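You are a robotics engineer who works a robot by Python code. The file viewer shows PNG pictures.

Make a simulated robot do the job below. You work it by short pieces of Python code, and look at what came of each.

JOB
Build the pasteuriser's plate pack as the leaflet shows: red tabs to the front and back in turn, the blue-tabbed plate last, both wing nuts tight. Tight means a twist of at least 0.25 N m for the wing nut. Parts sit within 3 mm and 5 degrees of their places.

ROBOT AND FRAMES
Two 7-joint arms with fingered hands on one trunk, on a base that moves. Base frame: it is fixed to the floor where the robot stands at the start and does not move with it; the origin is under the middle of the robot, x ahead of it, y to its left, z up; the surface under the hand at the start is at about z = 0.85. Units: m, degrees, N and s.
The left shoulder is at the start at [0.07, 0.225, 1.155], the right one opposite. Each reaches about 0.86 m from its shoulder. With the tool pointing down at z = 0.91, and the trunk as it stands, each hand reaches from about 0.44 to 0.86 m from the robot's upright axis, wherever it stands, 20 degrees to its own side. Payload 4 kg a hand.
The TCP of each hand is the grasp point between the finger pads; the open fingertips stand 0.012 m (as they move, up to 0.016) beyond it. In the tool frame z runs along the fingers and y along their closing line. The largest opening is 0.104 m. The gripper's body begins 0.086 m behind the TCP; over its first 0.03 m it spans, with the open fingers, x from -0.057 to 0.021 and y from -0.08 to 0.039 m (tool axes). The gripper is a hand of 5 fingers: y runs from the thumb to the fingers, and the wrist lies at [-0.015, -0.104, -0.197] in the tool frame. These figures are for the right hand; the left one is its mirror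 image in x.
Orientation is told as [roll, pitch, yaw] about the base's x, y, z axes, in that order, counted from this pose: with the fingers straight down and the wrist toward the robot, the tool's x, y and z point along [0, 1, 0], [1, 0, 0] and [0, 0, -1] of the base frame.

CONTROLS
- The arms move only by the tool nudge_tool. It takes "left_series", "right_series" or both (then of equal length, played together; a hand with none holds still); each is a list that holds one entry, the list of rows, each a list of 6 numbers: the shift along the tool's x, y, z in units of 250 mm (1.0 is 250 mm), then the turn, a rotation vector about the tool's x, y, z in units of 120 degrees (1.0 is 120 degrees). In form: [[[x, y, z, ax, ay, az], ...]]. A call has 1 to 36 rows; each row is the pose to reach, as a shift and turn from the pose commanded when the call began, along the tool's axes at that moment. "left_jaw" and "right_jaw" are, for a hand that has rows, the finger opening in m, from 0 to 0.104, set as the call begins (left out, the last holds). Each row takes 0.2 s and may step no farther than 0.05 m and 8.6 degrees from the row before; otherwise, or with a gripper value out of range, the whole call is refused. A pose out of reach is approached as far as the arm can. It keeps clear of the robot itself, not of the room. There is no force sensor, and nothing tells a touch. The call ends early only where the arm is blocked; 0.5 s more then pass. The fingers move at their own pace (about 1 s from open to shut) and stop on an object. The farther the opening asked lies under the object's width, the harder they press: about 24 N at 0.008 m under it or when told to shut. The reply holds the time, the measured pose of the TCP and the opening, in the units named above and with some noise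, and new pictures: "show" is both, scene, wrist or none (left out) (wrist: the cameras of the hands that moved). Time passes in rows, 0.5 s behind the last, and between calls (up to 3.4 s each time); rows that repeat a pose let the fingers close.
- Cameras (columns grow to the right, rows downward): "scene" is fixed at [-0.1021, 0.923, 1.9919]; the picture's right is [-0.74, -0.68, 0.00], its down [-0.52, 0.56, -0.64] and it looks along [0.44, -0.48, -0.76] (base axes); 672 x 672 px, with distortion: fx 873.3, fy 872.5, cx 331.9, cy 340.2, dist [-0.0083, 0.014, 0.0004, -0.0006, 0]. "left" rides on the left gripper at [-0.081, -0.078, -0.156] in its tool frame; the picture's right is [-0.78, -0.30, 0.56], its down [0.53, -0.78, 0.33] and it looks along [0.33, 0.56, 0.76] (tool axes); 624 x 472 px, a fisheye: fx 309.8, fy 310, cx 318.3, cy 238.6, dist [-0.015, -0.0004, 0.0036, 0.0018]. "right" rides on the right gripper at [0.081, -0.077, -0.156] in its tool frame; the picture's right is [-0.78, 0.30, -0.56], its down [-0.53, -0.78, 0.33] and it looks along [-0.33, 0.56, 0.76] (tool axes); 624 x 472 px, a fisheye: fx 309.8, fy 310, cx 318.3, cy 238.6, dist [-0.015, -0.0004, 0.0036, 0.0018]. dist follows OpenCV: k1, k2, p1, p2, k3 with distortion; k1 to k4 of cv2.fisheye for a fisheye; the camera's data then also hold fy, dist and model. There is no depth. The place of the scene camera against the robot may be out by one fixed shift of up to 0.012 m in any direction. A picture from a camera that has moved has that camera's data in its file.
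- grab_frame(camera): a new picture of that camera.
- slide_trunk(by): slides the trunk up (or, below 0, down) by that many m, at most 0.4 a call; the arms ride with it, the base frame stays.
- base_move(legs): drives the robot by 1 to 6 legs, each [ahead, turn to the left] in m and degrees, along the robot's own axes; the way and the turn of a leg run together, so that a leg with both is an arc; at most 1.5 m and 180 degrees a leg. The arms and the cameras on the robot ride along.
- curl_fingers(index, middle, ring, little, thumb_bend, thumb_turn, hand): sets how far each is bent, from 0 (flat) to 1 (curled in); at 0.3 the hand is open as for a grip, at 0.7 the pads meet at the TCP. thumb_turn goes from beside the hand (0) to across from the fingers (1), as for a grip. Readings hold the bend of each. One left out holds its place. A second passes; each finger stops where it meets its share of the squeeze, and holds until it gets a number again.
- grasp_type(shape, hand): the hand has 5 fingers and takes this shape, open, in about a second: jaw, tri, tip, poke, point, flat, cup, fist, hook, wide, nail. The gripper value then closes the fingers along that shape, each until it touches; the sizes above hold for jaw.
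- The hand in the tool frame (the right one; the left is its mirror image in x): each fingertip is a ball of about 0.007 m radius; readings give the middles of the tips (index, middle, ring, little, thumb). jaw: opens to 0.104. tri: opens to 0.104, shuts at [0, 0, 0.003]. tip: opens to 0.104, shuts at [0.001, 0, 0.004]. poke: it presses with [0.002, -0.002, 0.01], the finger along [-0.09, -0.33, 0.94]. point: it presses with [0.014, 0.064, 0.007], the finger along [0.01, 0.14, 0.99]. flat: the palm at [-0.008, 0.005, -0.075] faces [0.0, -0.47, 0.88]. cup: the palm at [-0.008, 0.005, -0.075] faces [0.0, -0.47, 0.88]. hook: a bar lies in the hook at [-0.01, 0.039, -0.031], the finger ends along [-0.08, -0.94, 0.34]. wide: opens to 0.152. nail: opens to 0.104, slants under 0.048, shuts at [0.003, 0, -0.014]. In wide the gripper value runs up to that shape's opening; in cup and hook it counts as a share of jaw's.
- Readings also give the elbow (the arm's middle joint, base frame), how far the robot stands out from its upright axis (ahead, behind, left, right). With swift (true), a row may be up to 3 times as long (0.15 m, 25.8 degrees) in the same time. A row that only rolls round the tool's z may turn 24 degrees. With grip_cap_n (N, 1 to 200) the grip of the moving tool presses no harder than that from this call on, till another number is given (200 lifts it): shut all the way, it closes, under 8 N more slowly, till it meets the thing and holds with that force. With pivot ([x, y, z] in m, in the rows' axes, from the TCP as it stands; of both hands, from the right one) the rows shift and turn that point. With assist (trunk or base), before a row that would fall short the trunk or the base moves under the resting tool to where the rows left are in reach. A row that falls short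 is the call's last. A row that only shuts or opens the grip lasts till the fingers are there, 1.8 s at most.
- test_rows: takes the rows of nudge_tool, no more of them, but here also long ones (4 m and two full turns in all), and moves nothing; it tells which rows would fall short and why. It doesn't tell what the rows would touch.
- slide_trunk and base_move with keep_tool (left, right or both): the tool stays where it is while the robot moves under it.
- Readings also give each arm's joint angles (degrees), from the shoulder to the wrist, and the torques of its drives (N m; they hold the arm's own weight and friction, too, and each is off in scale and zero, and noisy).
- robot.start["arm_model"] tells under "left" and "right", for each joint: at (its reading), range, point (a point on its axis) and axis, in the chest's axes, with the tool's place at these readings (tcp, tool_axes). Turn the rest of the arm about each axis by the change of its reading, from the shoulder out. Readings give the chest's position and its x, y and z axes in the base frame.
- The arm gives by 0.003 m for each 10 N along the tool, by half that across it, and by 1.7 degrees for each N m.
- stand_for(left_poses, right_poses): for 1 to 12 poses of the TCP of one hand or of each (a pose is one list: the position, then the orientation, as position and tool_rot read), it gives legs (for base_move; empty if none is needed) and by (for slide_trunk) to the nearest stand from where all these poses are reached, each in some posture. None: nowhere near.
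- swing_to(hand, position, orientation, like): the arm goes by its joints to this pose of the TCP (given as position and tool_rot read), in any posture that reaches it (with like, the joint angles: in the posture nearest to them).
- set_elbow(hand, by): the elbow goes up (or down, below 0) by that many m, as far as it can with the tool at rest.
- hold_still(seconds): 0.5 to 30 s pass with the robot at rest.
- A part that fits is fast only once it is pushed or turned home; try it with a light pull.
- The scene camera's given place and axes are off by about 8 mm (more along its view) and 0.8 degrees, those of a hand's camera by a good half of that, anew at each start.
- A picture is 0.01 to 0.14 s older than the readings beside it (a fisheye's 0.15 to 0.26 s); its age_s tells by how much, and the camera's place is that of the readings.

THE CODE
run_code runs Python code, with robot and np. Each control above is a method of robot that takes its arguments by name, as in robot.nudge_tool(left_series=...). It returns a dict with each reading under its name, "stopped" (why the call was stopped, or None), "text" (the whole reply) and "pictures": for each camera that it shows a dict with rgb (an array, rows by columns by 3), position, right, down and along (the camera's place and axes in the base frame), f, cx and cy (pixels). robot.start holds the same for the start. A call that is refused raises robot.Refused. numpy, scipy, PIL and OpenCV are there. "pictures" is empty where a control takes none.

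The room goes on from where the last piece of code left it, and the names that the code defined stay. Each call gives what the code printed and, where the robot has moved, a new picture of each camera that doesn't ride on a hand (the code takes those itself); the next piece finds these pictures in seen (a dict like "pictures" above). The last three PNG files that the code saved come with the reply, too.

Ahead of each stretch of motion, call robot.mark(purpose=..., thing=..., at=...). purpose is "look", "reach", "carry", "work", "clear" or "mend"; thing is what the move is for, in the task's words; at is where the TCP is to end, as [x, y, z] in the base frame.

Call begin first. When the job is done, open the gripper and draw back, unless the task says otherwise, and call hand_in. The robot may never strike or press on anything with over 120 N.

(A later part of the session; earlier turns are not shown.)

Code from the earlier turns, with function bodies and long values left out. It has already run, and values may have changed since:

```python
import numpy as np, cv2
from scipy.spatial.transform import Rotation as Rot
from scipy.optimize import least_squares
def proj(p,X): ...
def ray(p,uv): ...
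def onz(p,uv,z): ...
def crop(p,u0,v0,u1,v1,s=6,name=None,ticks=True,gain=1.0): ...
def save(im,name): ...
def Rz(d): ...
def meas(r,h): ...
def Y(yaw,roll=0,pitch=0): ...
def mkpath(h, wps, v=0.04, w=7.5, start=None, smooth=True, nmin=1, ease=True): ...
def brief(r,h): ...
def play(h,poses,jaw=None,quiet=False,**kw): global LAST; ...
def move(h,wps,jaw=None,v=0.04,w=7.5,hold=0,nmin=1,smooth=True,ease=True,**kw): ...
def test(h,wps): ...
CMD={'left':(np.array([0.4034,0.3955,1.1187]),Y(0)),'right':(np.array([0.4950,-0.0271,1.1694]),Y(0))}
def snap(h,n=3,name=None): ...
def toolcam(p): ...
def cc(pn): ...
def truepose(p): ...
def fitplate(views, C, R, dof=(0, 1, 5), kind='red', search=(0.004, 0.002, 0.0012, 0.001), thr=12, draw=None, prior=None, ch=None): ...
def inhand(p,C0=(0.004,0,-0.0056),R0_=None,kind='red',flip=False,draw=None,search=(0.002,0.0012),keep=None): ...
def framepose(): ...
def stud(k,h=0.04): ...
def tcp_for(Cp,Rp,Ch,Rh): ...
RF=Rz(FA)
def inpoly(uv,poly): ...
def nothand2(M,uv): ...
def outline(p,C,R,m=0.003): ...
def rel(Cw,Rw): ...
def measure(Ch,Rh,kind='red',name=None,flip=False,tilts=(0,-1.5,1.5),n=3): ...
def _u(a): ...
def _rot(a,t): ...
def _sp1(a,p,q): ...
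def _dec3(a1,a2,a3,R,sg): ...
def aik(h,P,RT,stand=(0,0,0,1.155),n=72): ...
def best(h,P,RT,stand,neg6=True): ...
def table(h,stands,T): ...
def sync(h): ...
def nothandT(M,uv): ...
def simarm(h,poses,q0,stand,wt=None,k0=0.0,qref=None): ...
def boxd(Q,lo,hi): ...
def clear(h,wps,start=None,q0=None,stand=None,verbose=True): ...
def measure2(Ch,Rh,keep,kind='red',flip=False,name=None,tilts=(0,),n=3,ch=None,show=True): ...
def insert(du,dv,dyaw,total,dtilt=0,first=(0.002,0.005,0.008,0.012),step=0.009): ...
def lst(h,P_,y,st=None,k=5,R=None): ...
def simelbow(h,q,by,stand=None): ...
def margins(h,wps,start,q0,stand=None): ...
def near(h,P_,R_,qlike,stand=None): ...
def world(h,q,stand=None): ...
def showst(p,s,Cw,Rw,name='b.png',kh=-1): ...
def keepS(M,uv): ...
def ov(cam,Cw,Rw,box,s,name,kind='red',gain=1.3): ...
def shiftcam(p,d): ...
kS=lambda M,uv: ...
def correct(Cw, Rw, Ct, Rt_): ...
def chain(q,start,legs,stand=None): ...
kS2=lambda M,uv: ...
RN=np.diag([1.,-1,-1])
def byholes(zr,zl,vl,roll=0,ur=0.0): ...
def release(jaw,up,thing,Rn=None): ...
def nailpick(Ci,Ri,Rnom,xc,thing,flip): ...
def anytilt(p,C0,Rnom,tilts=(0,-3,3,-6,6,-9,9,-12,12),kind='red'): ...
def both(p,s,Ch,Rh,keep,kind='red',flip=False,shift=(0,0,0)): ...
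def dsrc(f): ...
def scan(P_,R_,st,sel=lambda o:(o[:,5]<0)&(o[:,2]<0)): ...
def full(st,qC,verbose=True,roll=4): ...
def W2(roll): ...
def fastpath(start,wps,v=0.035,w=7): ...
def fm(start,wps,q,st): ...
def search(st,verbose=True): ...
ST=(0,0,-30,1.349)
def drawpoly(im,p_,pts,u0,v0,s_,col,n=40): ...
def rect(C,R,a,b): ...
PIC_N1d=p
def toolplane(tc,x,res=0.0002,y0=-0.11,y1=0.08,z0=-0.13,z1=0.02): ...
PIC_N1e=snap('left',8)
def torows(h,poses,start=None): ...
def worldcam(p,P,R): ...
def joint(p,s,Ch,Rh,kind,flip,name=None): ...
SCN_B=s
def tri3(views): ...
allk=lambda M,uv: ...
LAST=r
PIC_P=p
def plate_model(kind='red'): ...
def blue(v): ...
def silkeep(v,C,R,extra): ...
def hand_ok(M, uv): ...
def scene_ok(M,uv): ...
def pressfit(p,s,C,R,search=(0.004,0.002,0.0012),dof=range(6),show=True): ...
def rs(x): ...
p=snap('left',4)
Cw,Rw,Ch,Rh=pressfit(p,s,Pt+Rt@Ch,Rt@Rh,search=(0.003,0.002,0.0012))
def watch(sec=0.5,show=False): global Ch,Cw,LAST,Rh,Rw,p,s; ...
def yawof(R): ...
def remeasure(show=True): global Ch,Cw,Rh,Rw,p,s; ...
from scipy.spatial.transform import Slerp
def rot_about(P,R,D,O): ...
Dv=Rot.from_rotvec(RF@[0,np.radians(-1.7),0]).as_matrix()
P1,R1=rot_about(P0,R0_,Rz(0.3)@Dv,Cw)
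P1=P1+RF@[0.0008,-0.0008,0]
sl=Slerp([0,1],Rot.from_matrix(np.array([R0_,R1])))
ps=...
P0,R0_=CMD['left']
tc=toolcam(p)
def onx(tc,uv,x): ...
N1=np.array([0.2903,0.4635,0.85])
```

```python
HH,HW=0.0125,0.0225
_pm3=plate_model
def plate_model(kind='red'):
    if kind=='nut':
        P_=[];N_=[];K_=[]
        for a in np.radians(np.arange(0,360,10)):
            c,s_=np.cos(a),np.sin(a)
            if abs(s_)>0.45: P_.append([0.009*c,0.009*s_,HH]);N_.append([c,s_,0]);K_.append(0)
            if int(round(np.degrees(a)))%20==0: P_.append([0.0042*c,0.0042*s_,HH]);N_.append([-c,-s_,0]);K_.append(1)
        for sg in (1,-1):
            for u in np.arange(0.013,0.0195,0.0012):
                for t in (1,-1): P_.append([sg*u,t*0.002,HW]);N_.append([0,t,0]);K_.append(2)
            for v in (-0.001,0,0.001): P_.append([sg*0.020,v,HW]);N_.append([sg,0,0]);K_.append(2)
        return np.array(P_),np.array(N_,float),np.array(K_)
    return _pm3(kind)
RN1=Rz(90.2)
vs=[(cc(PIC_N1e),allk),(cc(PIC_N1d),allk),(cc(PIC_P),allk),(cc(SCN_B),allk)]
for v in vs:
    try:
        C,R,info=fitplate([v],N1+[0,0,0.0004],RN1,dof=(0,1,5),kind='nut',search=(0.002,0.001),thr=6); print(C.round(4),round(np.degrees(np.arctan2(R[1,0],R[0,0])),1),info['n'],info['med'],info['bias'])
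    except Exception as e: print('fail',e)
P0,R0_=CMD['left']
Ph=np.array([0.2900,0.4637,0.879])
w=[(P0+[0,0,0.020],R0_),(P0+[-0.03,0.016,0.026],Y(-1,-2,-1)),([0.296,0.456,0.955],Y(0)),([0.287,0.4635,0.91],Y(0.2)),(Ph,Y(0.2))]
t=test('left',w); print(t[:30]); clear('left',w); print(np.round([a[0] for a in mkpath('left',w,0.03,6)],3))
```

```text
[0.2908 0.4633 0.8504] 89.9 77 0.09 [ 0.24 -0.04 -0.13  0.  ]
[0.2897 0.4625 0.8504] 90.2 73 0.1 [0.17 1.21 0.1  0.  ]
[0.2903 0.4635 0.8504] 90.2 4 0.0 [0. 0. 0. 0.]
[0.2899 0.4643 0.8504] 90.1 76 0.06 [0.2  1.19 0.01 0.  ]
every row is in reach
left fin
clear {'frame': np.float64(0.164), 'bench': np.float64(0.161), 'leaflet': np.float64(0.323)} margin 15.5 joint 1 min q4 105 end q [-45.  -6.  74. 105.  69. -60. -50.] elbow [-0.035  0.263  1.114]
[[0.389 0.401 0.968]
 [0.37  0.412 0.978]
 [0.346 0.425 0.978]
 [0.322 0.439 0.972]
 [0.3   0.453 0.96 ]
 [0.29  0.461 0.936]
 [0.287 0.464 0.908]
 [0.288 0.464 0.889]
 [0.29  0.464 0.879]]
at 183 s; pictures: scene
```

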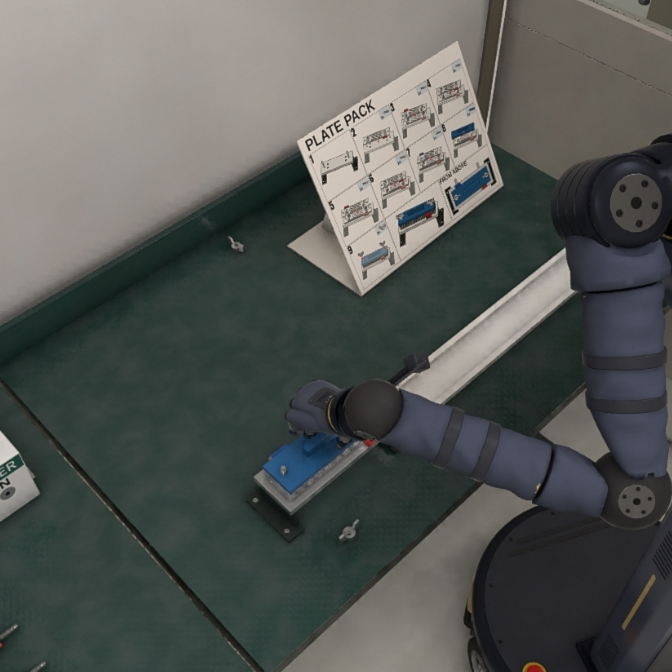

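```python
w[0]=(P0+[0,0,0.022],R0_)
robot.mark(purpose='reach',thing='first wing nut',at=[0.2903,0.4635,0.863])
r=move('left',w,jaw=0.031,v=0.028,w=6,hold=2)
p=snap('left',4); s=snap('scene',4); PIC_N1h=p
Pt,Rt=truepose(p)
Ci,Ri,info=fitplate([(toolcam(p),allk)],Rt.T@(N1+[0,0,0.0004]-Pt),Rt.T@RN1,dof=(0,1,5),kind='nut',search=(0.003,0.0015,0.001),thr=6,draw='a.png')
print(Ci,Ri.round(3),info); print('world',Pt+Rt@Ci)
crop(p,250,220,400,370,6,'b.png',gain=1.5)
```

```text
left t 185.4 pos [0.2901 0.4639 0.8784] rot [-0.1, 0.2, 0.0] err mm [ 0.1  0.2 -0.6] deg [-0.1  0.2 -0.2] gap 0.0294 stopped None
   q [-56.4, -1.3, 63.2, 105.5, 75.2, -47.9, -45.3] tq [-7.47, 4.23, 7.92, 6.76, 0.37, 0.45, -0.11] elbow [-0.0545, 0.3026, 1.1603]
   bend [0.58, 0.58, 0.95, 0.96, 0.58, 1.0] tips [[-0.0086, 0.0222, 0.0038], [0.0093, 0.0227, 0.0044], [0.0257, -0.0069, -0.0553], [0.0361, -0.0085, -0.0615], [-0.0003, -0.0242, 0.0032]]
[-0.00083777 -0.00145359  0.02858873] [[ 1.     0.002 -0.002]
 [ 0.002 -1.    -0.004]
 [-0.002  0.004 -1.   ]] {'n': 64, 'med': 0.16, 'sd': array([0.08, 0.05, 3.15]), 'bias': array([ 0.1 ,  1.54, -0.06,  0.  ])}
world [0.28768866 0.46298693 0.85041055]
at 185 s; pictures: scene, a.png, b.png
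```

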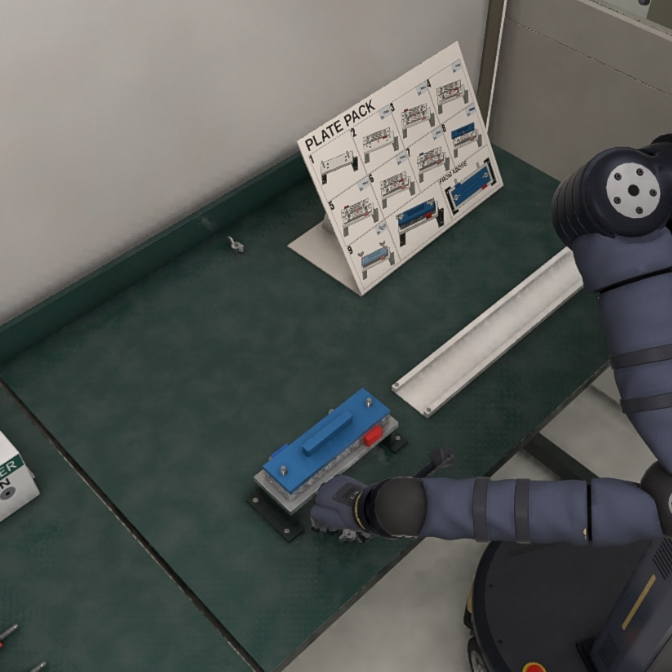

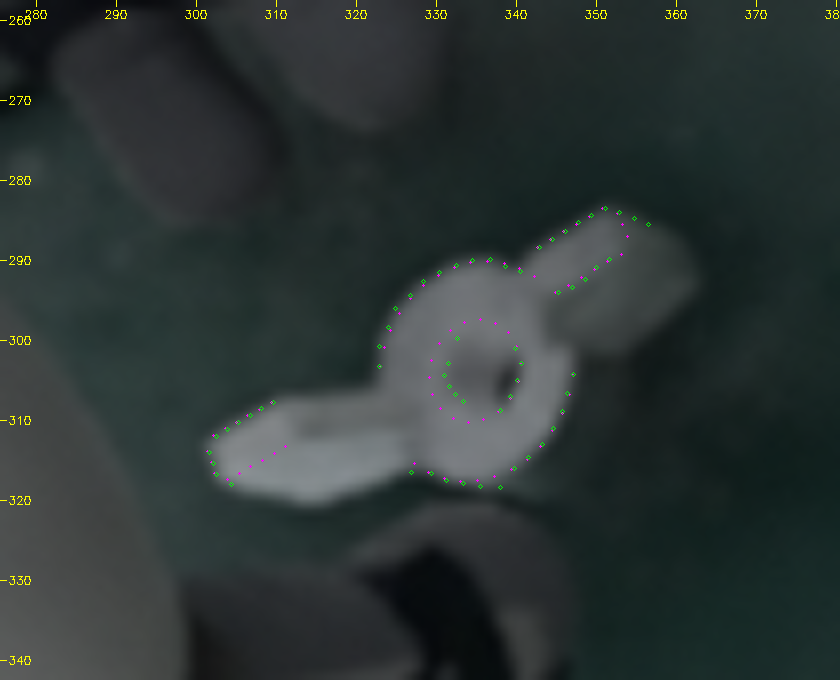

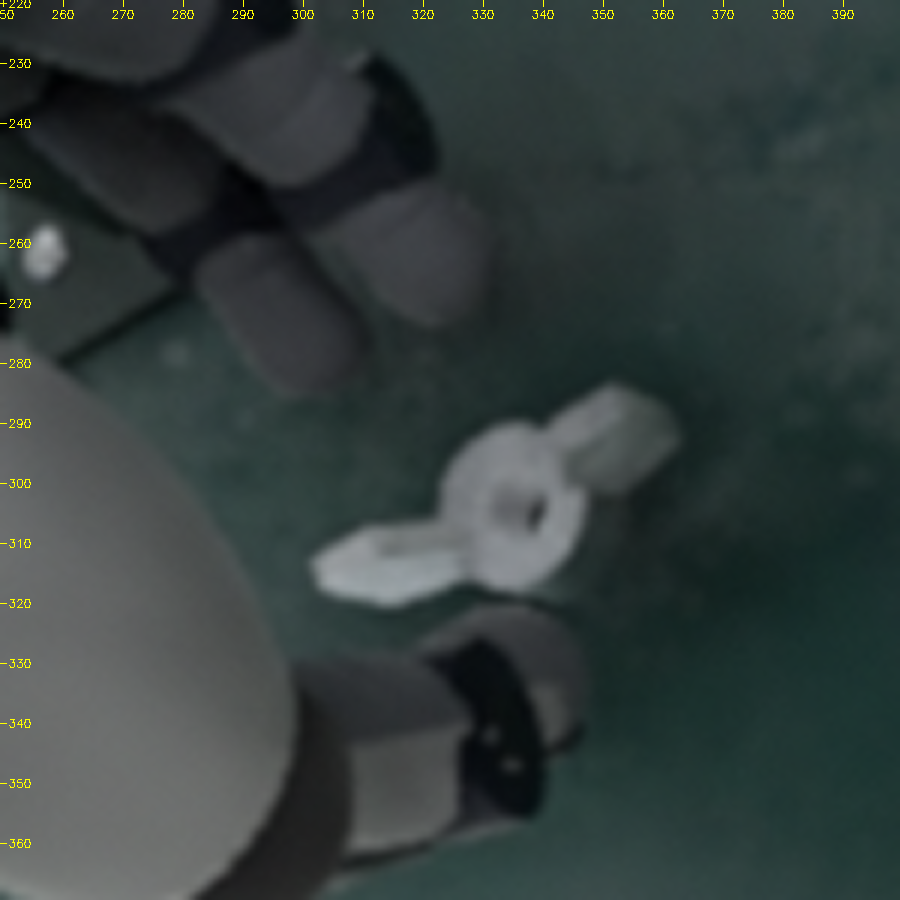

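```python
SCN_C=snap('scene',8)
P0,R0_=CMD['left']
G=P0+R0_@[-0.0005,-0.001,0]; G[2]=0.8626
r=play('left',[(G+[0,0,z],R0_) for z in (0.009,0.003,0.0)],quiet=True)
brief(r,'left')
r=play('left',[(G,R0_)]*3,jaw=0.0,grip_cap_n=14)
p=snap('left',3); crop(p,250,220,400,370,6,'b.png',gain=1.5)
crop(SCN_C,240,380,410,530,6,'a.png',gain=1.3)
```

```text
left t 186.3 pos [0.2893 0.4631 0.8643] rot [-0.1, 0.2, 0.0] err mm [ 0.3 -0.1  1.7] deg [-0.1  0.2 -0.2] gap 0.0294 stopped None
   q [-55.1, -1.4, 62.1, 103.1, 75.2, -46.7, -47.5] tq [-7.78, 4.44, 7.72, 6.82, 0.31, 0.49, -0.09] elbow [-0.0519, 0.3022, 1.1534]
   bend [0.58, 0.58, 0.95, 0.96, 0.58, 1.0] tips [[-0.0086, 0.0222, 0.0038], [0.0093, 0.0227, 0.0044], [0.0257, -0.0069, -0.0553], [0.0361, -0.0085, -0.0615], [-0.0003, -0.0242, 0.0032]]
left t 188.2 pos [0.2892 0.4634 0.8642] rot [-0.1, 0.2, 0.0] err mm [0.2 0.2 1.6] deg [-0.1  0.2 -0.2] gap 0.009 stopped None
   q [-55.1, -1.4, 62.1, 103.1, 75.2, -46.7, -47.5] tq [-7.72, 5.36, 7.85, 7.01, 0.41, 0.42, -0.11] elbow [-0.0519, 0.3022, 1.1534]
   bend [0.68, 0.67, 1.0, 1.0, 0.66, 1.0] tips [[-0.0094, 0.0102, 0.0035], [0.0086, 0.0106, 0.0043], [0.0251, -0.0063, -0.0629], [0.0367, -0.0073, -0.0687], [0.0, -0.0135, 0.0029]]
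at 188 s; pictures: scene, b.png, a.png
```

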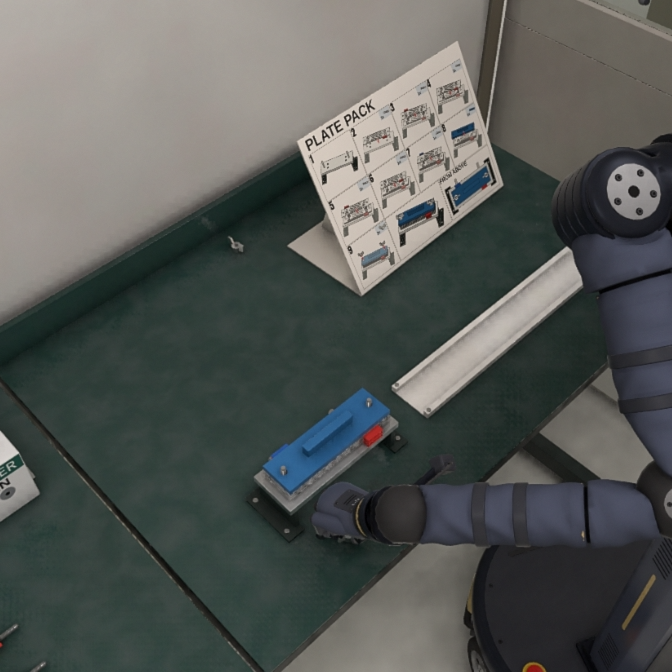

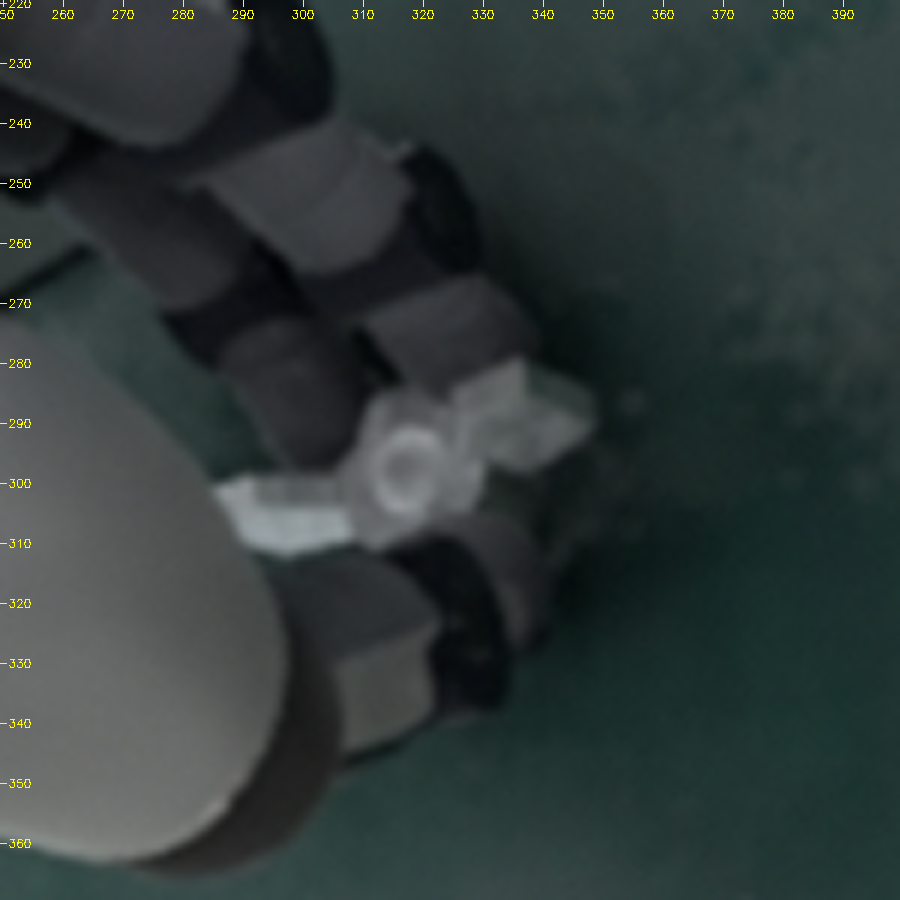

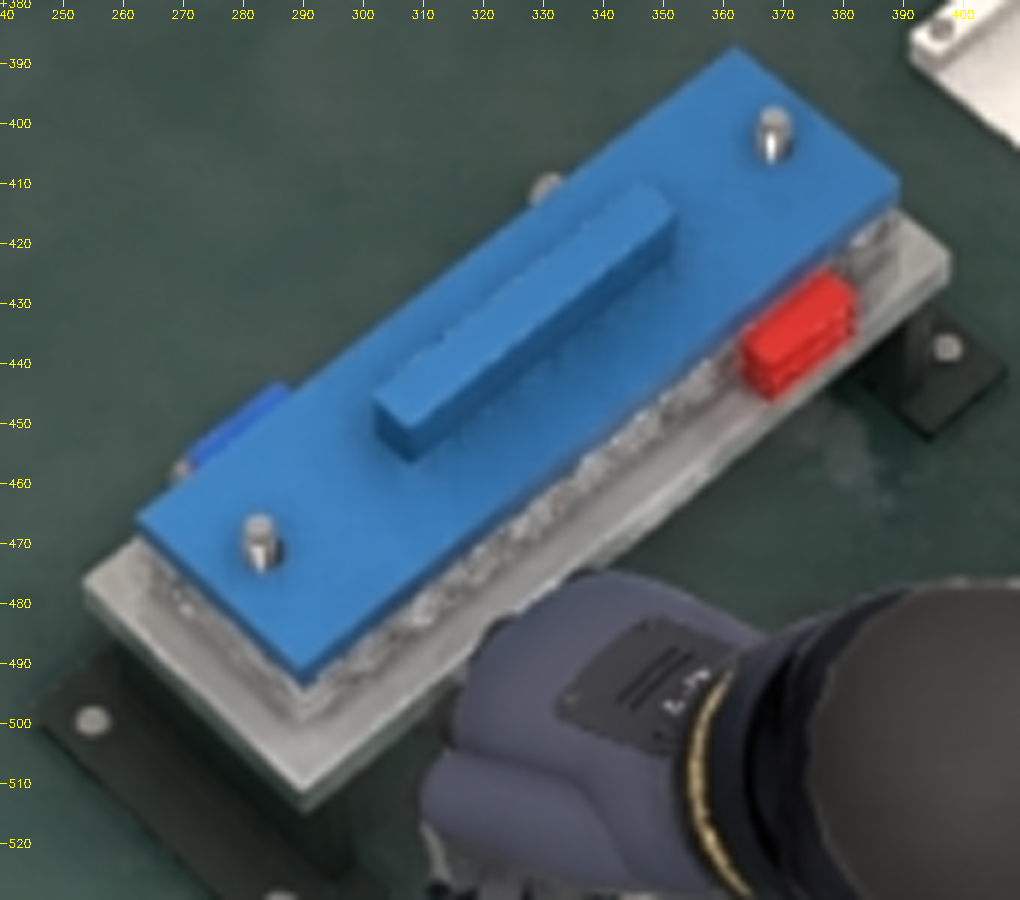

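```python
robot.mark(purpose='carry',thing='first wing nut',at=[float(a) for a in stud(1,0.05)])
p0=p
r=play('left',[(G+[0,0,z],R0_) for z in (0.004,0.012,0.02,0.02)])
p=snap('left',4)
def nutov(p,C,R,name=None,box=(270,260,370,340),s_=10,cam=None):
    v=cam or toolcam(p); im=crop(p,*box,s_,gain=1.7)
    Mp=plate_model('nut')[0]
    ex=[[sg*0.02,t*0.002,z] for sg in (1,-1) for t in (1,-1) for z in np.arange(0.0085,0.0225,0.0015)]
    for pts,col in ((Mp,(255,0,255)),(np.array(ex),(0,255,255))):
        for a in proj(v,C+pts@R.T): cv2.circle(im,(int((a[0]-box[0]+0.5)*s_),int((a[1]-box[1]+0.5)*s_)),1,col,-1)
    if name: save(im,name)
    return im
Cn=np.array([-0.0003,-0.0005,0.0138]); Rn0=RN.copy()
a=nutov(p0,Cn,Rn0); b=nutov(p,Cn,Rn0); save(np.vstack([a[100:700],b[100:700]]),'a.png')
```

```text
left t 189.2 pos [0.2888 0.4636 0.8823] rot [0.0, 0.2, 0.0] err mm [-0.2  0.4 -0.3] deg [-0.   0.2 -0.2] gap 0.009 stopped None
   q [-57.0, -1.5, 63.3, 106.2, 75.4, -48.0, -45.0] tq [-8.04, 3.9, 8.04, 6.64, 0.44, 0.37, -0.09] elbow [-0.0582, 0.3047, 1.1611]
   bend [0.68, 0.67, 1.0, 1.0, 0.66, 1.0] tips [[-0.0094, 0.0102, 0.0035], [0.0086, 0.0106, 0.0043], [0.0252, -0.0047, -0.0651], [0.037, -0.0052, -0.0711], [0.0, -0.0135, 0.0029]]
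at 189 s; pictures: scene, a.png
```

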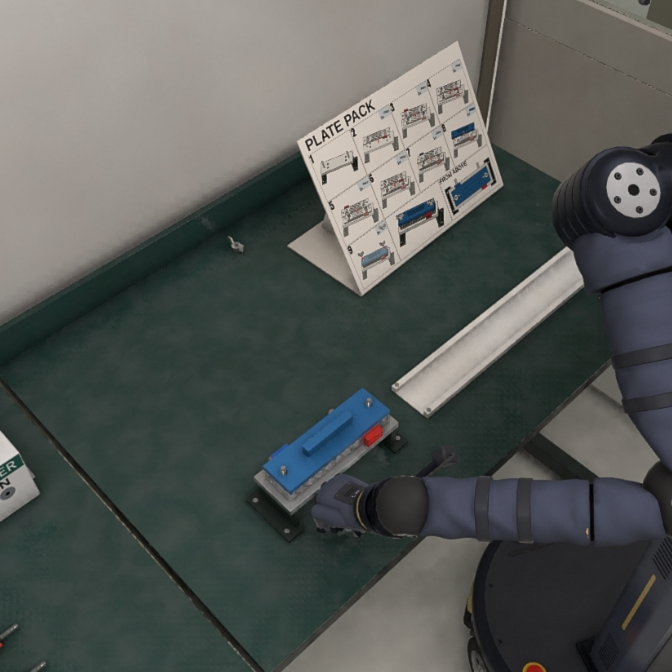

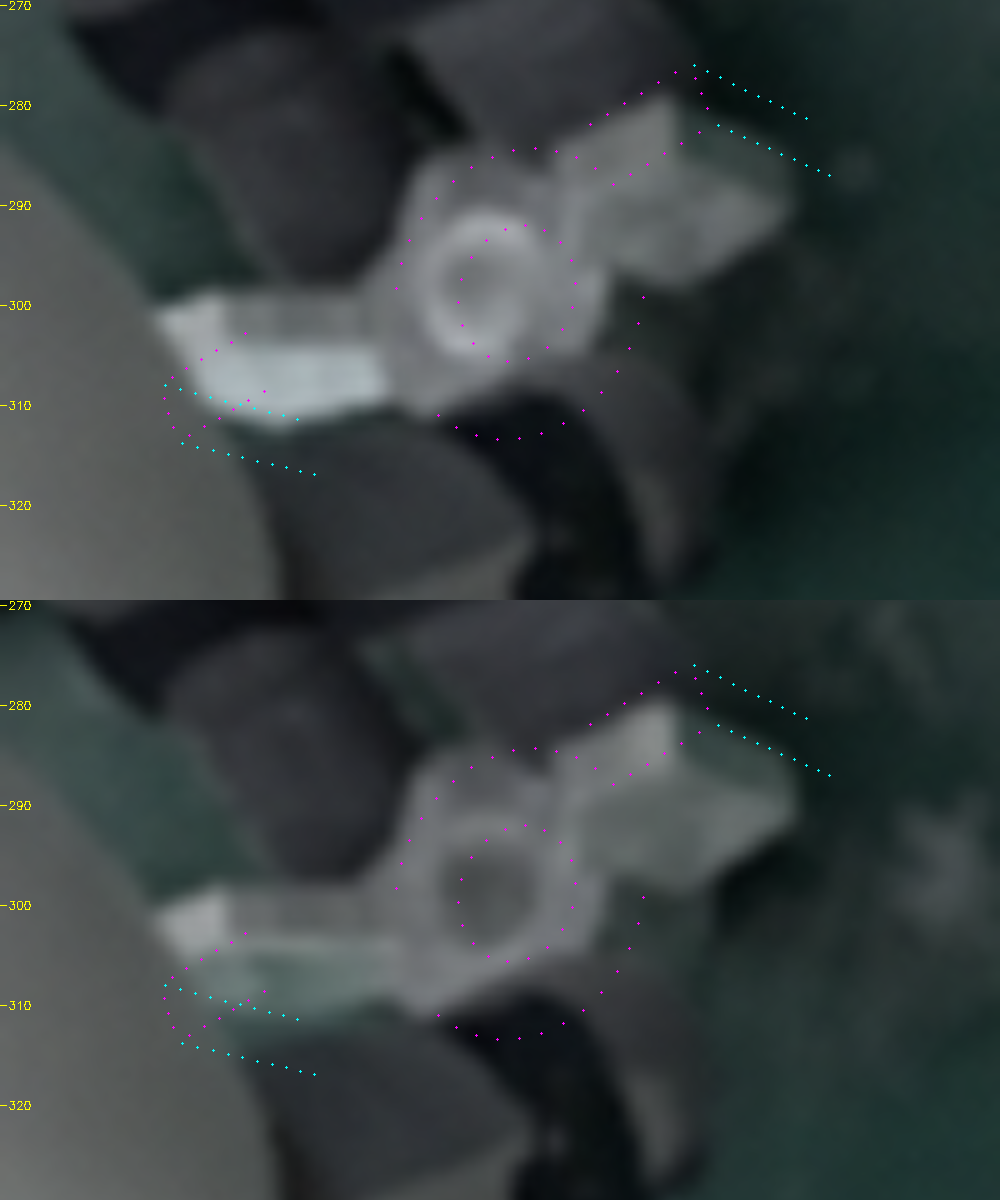

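```python
def nutpnp(v,obs,C0,R0,zsd=0.0007,tsd=3):
    def rs(x):
        R=Rot.from_rotvec(x[3:]).as_matrix()@R0
        e=np.concatenate([proj(v,np.array([x[:3]+R@np.array(m)]))[0]-uv for uv,m in obs])/0.5
        return np.r_[e,(x[2]-C0[2])/zsd,np.degrees(x[3:5])/tsd]
    so=least_squares(rs,np.r_[C0,0,0,0],x_scale=[1e-3]*3+[0.02]*3)
    print('res px',(so.fun[:-3]*0.5).round(1),'C mm',(so.x[:3]*1000).round(2),'rot',np.degrees(so.x[3:]).round(1))
    return so.x[:3],Rot.from_rotvec(so.x[3:]).as_matrix()@R0
# nut frame: x along tool x, y = -tool y, z up
obs=[((318.5,298.2),(0,0,HH)),((336.7,279.5),(-0.02,-0.002,HW)),((337,286),(-0.02,0.002,HW)),((349.5,290.5),(-0.02,0.002,0.0085)),((292.3,298.3),(0.012,-0.002,HW)),((292.3,304),(0.012,0.002,HW)),((285.3,301.3),(0.02,-0.002,HW))]
Cn,Rn_=nutpnp(toolcam(p),obs,np.array([0,0,0.0138]),RN)
nutov(p,Cn,Rn_,'a.png')
# arm: carry and strokes at the left stud
P0,R0_=CMD['left']; q0=np.array(LAST['left_joint angles'])
for y0 in (90,120,150):
    S=stud(1,0.042)
    w=[([0.289,0.464,0.93],Y(8)),([0.31,0.468,0.975],Y(y0*0.4)),([0.375,0.483,0.982],Y(y0*0.85)),(S+[0,0,0.02],Y(y0))]
    m=fm((P0,R0_),w,q0,ST); print(y0,round(m[0],1),m[1],np.round(m[3]),np.round(m[4],2))
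    for y1 in (-60,-90,-120,-150):
        ys=np.linspace(y0,y1,5)[1:]
        m2=fm(w[-1],[(S+[0,0,0.004],Y(y)) for y in ys],m[3],ST); print('    to',y1,round(m2[0],1),m2[1],np.round(m2[3]),np.round(m2[4],2))
```

```text
res px [ 0.2 -0.5 -0.9 -0.1  0.1 -0.   0.7  0.5  0.5 -0.5  1.3 -0.1 -2.   0.5] C mm [ 0.63  0.8  14.18] rot [ 1.5 -3.   9.7]
90 6.2 1 [ -20.    9.   65.  121.  -10. -100.   57.] [0.12 0.27 1.04]
    to -60 6.8 1 [-58.  34.  65.  84. 102. -80. -90.] [0.08 0.44 1.2 ]
    to -90 6.9 1 [ -58.   44.   60.   76.  103.  -94. -114.] [0.13 0.46 1.22]
    to -120 7.0 1 [ -58.   53.   53.   73.  100. -102. -136.] [0.18 0.47 1.24]
    to -150 5.7 1 [ -60.   59.   47.   78.   93. -105. -157.] [0.2  0.48 1.26]
120 0.6 6 [  -7.   13.   65.  112.  -28. -114.   72.] [0.19 0.25 1.03]
    to -60 3.9 6 [-58.  34.  66.  84. 101. -81. -90.] [0.08 0.44 1.2 ]
    to -90 3.9 6 [ -57.   44.   60.   76.  103.  -94. -114.] [0.13 0.46 1.22]
    to -120 3.9 6 [ -57.   52.   53.   73.   99. -103. -136.] [0.18 0.47 1.24]
    to -150 3.9 6 [ -60.   58.   47.   78.   92. -105. -157.] [0.2  0.48 1.26]
150 0.0 6 [  16.   14.   76.  101.  -55. -115.   79.] [0.3  0.2  1.05]
    to -60 1.7 6 [-46.  30.  72.  84.  89. -92. -89.] [0.1  0.41 1.15]
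    to -90 1.7 6 [ -47.   40.   65.   76.   92. -103. -113.] [0.14 0.44 1.18]
    to -120 1.7 6 [ -48.   48.   56.   73.   89. -110. -136.] [0.17 0.46 1.2 ]
    to -150 1.7 6 [ -51.   54.   49.   78.   84. -113. -157.] [0.2  0.46 1.22]
at 189 s; pictures: a.png
```

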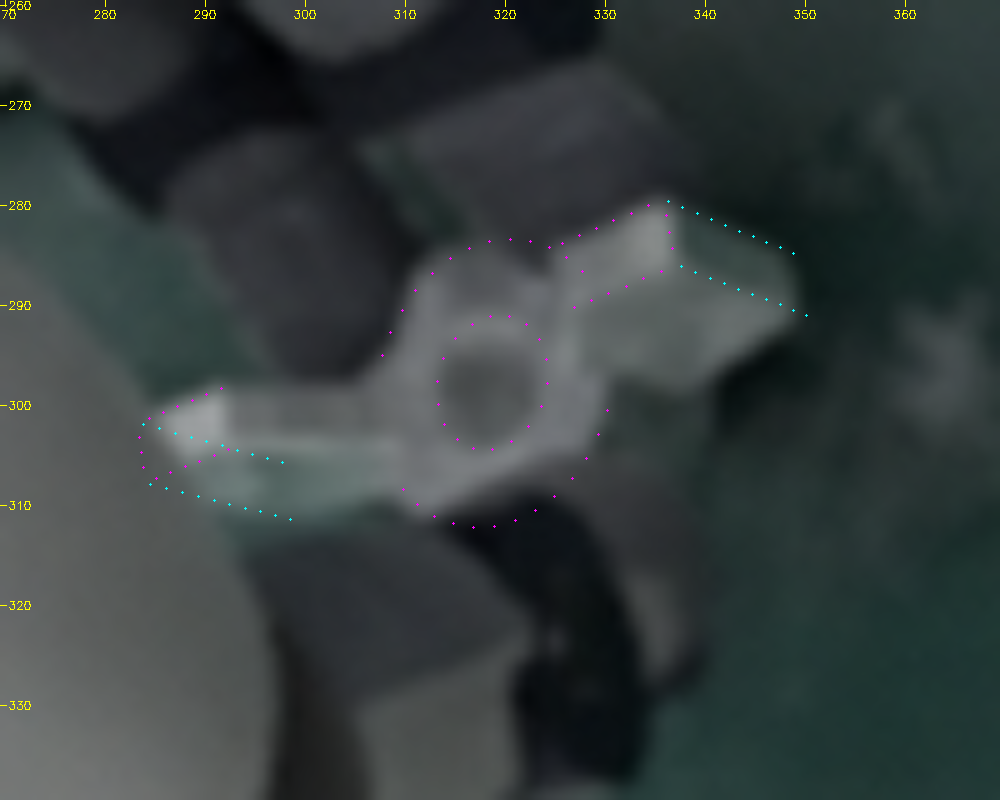

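```python
Cn,Rn_=nutpnp(toolcam(p),obs[:-1],np.array([0,0,0.0138]),RN,tsd=1.0)
DEL=np.array([-0.00115,-0.00043,0])
def studT(k,h): return stud(k,h)+RF@[-0.00115,0.00043,0]
y0=95
Cnt=Cn+DEL
Ph=studT(1,0.042+0.017)-Y(y0)@Cnt
w=[([0.289,0.464,0.93],Y(10)),([0.305,0.467,0.975],Y(40)),([0.36,0.48,0.992],Y(78)),(Ph,Y(y0))]
t=test('left',w+[(studT(1,0.05),Y(y)) for y in (90,30,-30,-90,-145)]); print(t[:200]); clear('left',w)
if t.startswith('every'):
    r=move('left',w,v=0.03,w=7,hold=2)
    p=snap('left',4); s=snap('scene',4)
    Pt,Rt=truepose(p); P2,R2=meas(LAST,'left'); Pm=(Pt+P2)/2
    im=nutov(p,Cn,Rn_,box=(265,240,385,350),s_=9)
    wc=worldcam(p,Pm,R2)
    a_=np.linspace(0,2*np.pi,24,endpoint=False)
    for hh,rr,col in ((0.042,0.003,(255,0,0)),(0.030,0.0045,(0,255,0))):
        for a in proj(wc,stud(1,hh)+np.c_[np.cos(a_),np.sin(a_),0*a_]*rr): cv2.circle(im,(int((a[0]-265+0.5)*9),int((a[1]-240+0.5)*9)),1,col,-1)
    save(im,'a.png'); crop(s,220,380,400,550,5,'b.png',gain=1.3); save(p['rgb'],'c.png')
```

```text
res px [-0.7 -0.4 -0.5 -0.1  0.7 -0.1  0.2  0.4 -0.3 -0.2  0.6  0.3] C mm [ 1.53  1.2  13.88] rot [ 0.3 -0.6  8.7]
every row is in reach
left fingertips at the last pose, as now bent (base frame): [[0.38, 0.488, 0.957], [0.389, 0.473, 0.957], [0.411, 0.469, 1.026], [0.418, 0.459, 1.032], [0.404, 0.494, 0.958]]
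clear {'frame': np.float64(0.133), 'bench': np.float64(0.123), 'leaflet': np.float64(0.361)} margin 6.8 joint 1 min q4 110 end q [ -18.   10.   65.  121.  -13. -105.   59.] elbow [0.132 0.272 1.041]
left t 193.1 pos [0.3929 0.486  0.9843] rot [0.1, -0.2, 95.1] err mm [-0.5  0.5  1. ] deg [0.19 0.12 0.1 ] gap 0.0089 stopped None
   q [-30.1, 16.7, 59.4, 121.0, -1.7, -106.8, 73.8] tq [-3.48, 10.54, 6.09, 8.15, -0.33, 0.23, -0.16] elbow [0.0986, 0.3298, 1.0755]
   bend [0.68, 0.67, 1.0, 1.0, 0.66, 1.0] tips [[-0.0094, 0.0102, 0.0035], [0.0086, 0.0106, 0.0043], [0.0251, -0.004, -0.0652], [0.037, -0.0052, -0.0711], [-0.0004, -0.0126, 0.0027]]
at 193 s; pictures: scene, a.png, b.png, c.png
```

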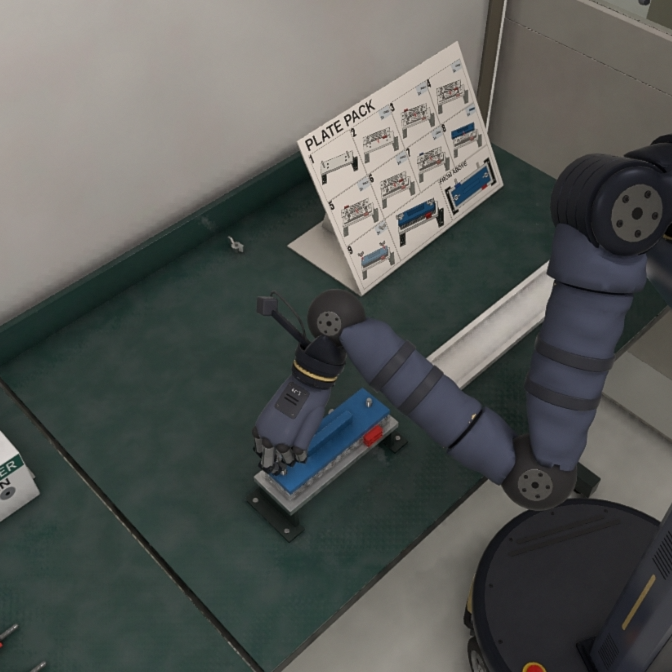

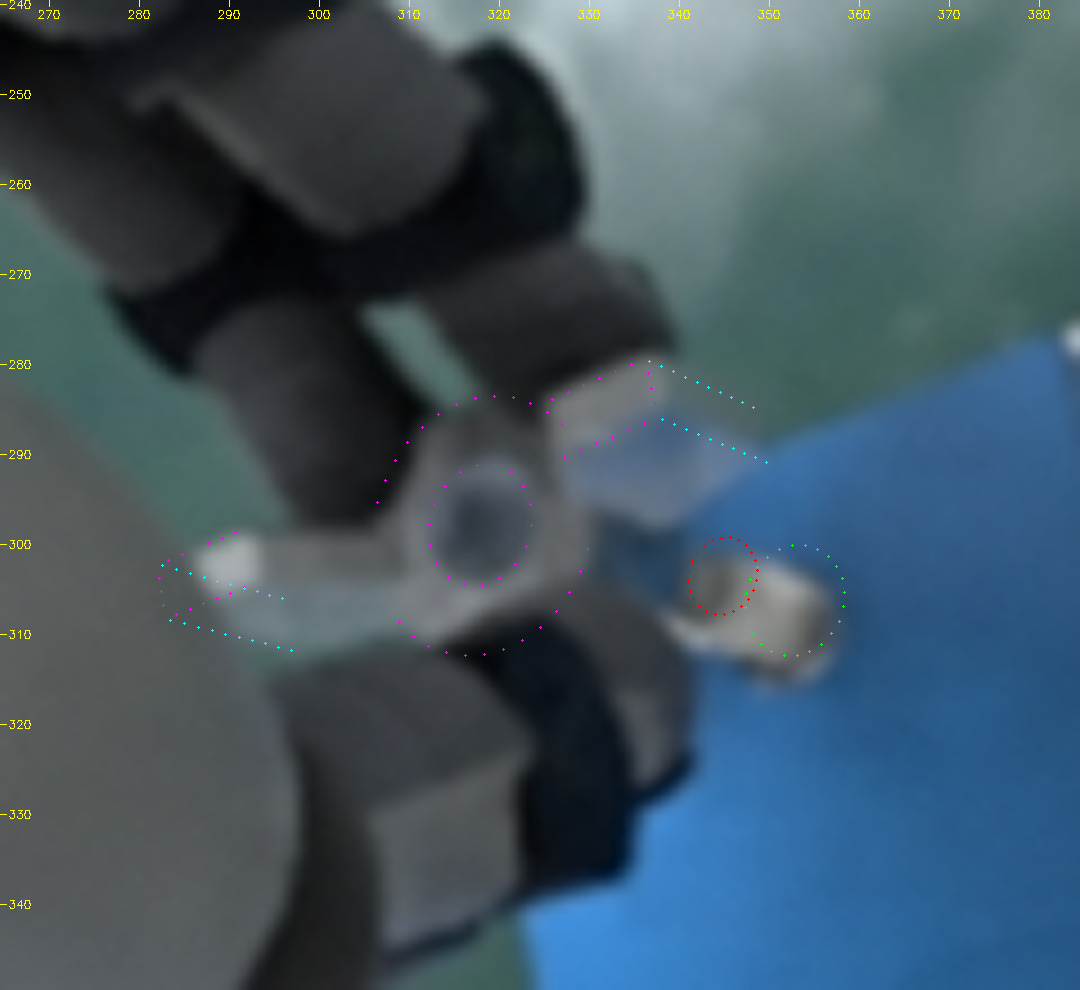

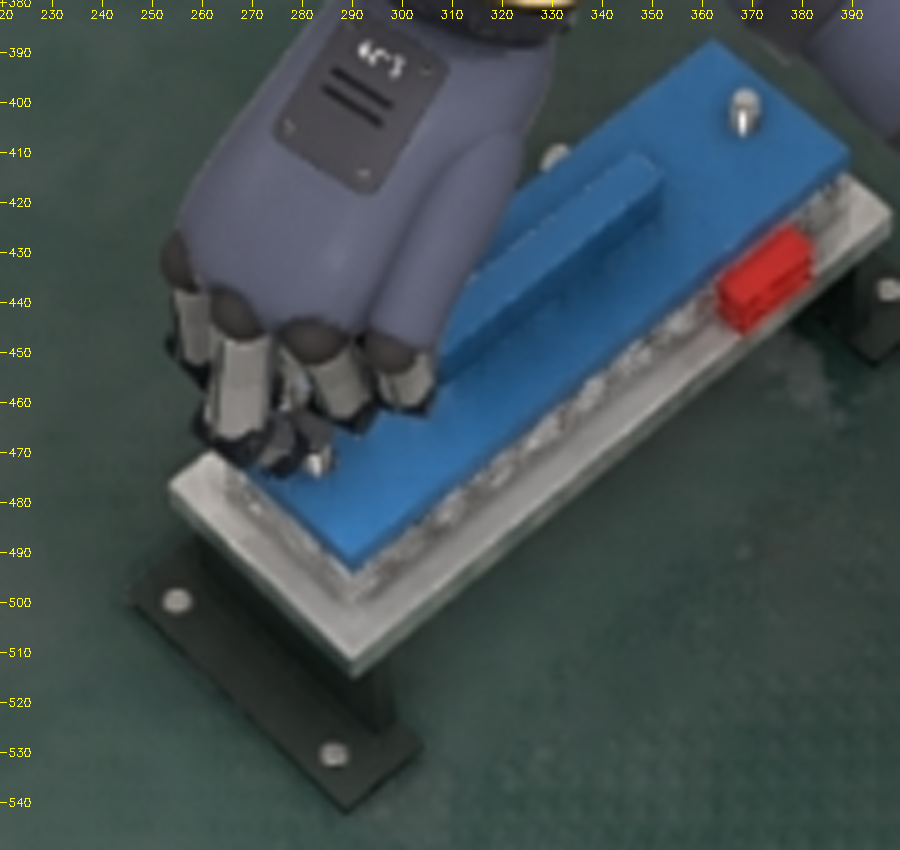

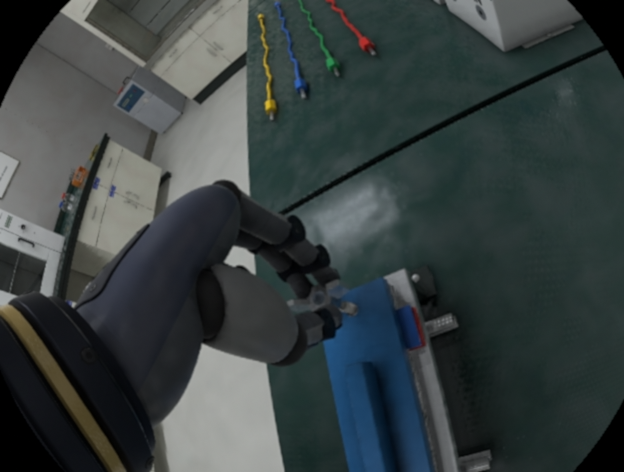

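```python
tc=toolcam(p)
zt=Pm[2]-stud(1,0.042)[2]
a=onz(tc,(343,305.8),zt)[0]; b=onz(tc,(351.5,309),zt+0.012)[0]; print(a,b,Cn)
P0,R0_=CMD['left']; TQ0=np.array(LAST['left_joint torques'])
d=R0_@np.r_[((a+b)/2-Cn)[:2]*0.5,0]; print(d)
PS=P0+d; PS[2]=stud(1,0.042)[2]+Cn[2]   # nut's foot level with the tip
r=play('left',[(PS+[0,0,z],R0_) for z in (0.009,0.003,0.0,-0.0025,-0.005,-0.0065,-0.0065)])
p=snap('left',4); s=snap('scene',4)
nutov(p,Cn,Rn_,'a.png',box=(265,240,385,350),s_=9)
print('nut foot - tip',r['left_position'][2]-Cn[2]-stud(1,0.042)[2])
```

```text
[0.00102385 0.00086325 0.03178757] [0.00086056 0.00023711 0.04378757] [0.00152874 0.00119518 0.01387754]
[ 0.00032026 -0.00029571  0.        ]
left t 194.9 pos [0.3935 0.4852 0.9597] rot [0.1, -0.2, 95.1] err mm [-0.2 -0.  -0.1] deg [0.19 0.12 0.1 ] gap 0.0079 stopped None
   q [-29.8, 14.9, 57.6, 118.5, -3.3, -102.9, 74.9] tq [-2.77, 11.4, 5.69, 7.88, -0.26, 0.18, -0.16] elbow [0.0928, 0.3195, 1.0703]
   bend [0.68, 0.66, 1.0, 1.0, 0.66, 1.0] tips [[-0.0094, 0.0092, 0.0038], [0.0096, 0.0114, 0.0056], [0.0251, -0.004, -0.0652], [0.037, -0.0052, -0.0711], [0.0, -0.0129, 0.0032]]
nut foot - tip -0.006556283534621454
at 195 s; pictures: scene, a.png
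```

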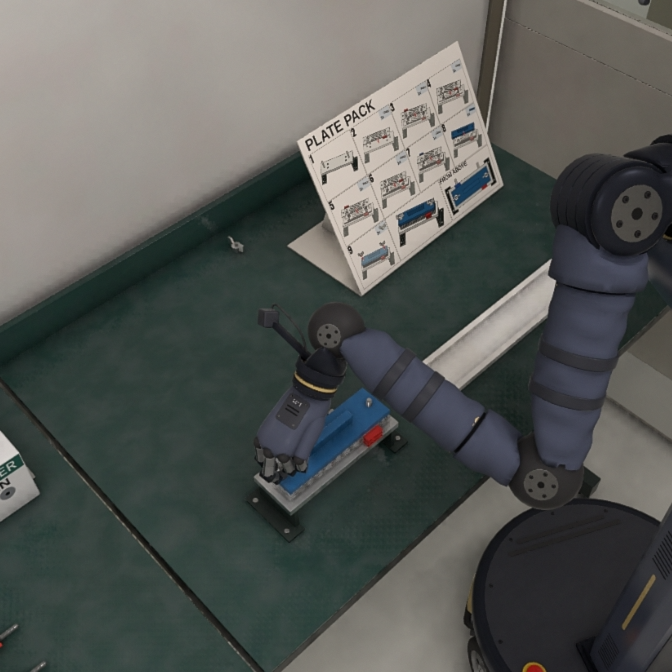

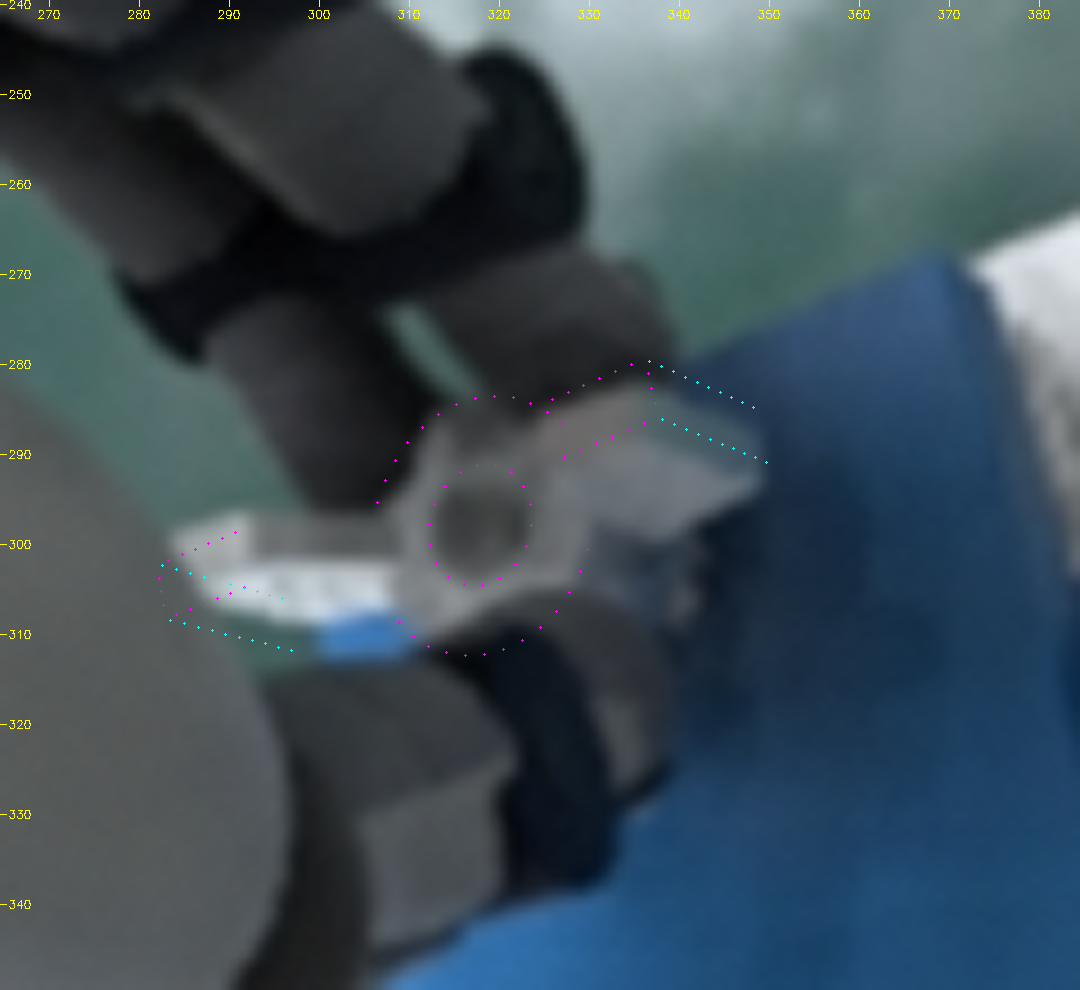

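```python
P0,R0_=CMD['left']
SC=P0+R0_@Cnt; print(SC, studT(1,0.042))
robot.mark(purpose='work',thing='first wing nut',at=[float(a) for a in P0-[0,0,0.003]])
ys=np.r_[y0-2,y0-7,np.linspace(y0-15,-133,27),-139,-142]
print(np.diff(ys).min())
zs=np.r_[-0.001,-0.002,np.linspace(-0.002,-0.003,27),-0.003,-0.003]
ps=[(SC+[0,0,z]-Y(y)@Cnt,Y(y)) for y,z in zip(ys,zs)]
t=robot.test_rows(left_series=[torows('left',ps)])['text']; print(t[:100])
if t.startswith('every'):
    r=play('left',ps+[ps[-1]])
    p=snap('left',4); s=snap('scene',4)
    nutov(p,Cn,Rn_,'a.png',box=(265,240,385,350),s_=9); crop(s,240,420,340,520,9,'b.png',gain=1.3)
    print('nut foot - tip',r['left_position'][2]-Cn[2]-stud(1,0.042)[2])
```

```text
[0.39323669 0.48593786 0.94587874] [0.39291643 0.48623357 0.95237874]
-8.192307692307708
every row is in reach
left fingertips at the last pose, as now bent (base frame): [[0.381, 0.488, 0.
left t 201.6 pos [0.3918 0.4888 0.9578] rot [-0.1, -0.2, -142.0] err mm [-1.8  2.1  1. ] deg [-0.04  0.22 -0.  ] gap 0.0083 stopped None
   q [-53.2, 54.3, 49.4, 76.0, 89.2, -109.6, -151.1] tq [-2.03, 14.86, 8.9, 5.07, 1.11, -0.65, -0.36] elbow [0.1918, 0.4677, 1.2324]
   bend [0.69, 0.67, 1.0, 1.0, 0.65, 1.0] tips [[-0.0092, 0.0082, 0.0045], [0.0086, 0.0116, 0.0037], [0.0251, -0.004, -0.0652], [0.037, -0.0052, -0.0711], [-0.001, -0.013, 0.0036]]
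nut foot - tip -0.008456283534621467
at 202 s; pictures: scene, a.png, b.png
```

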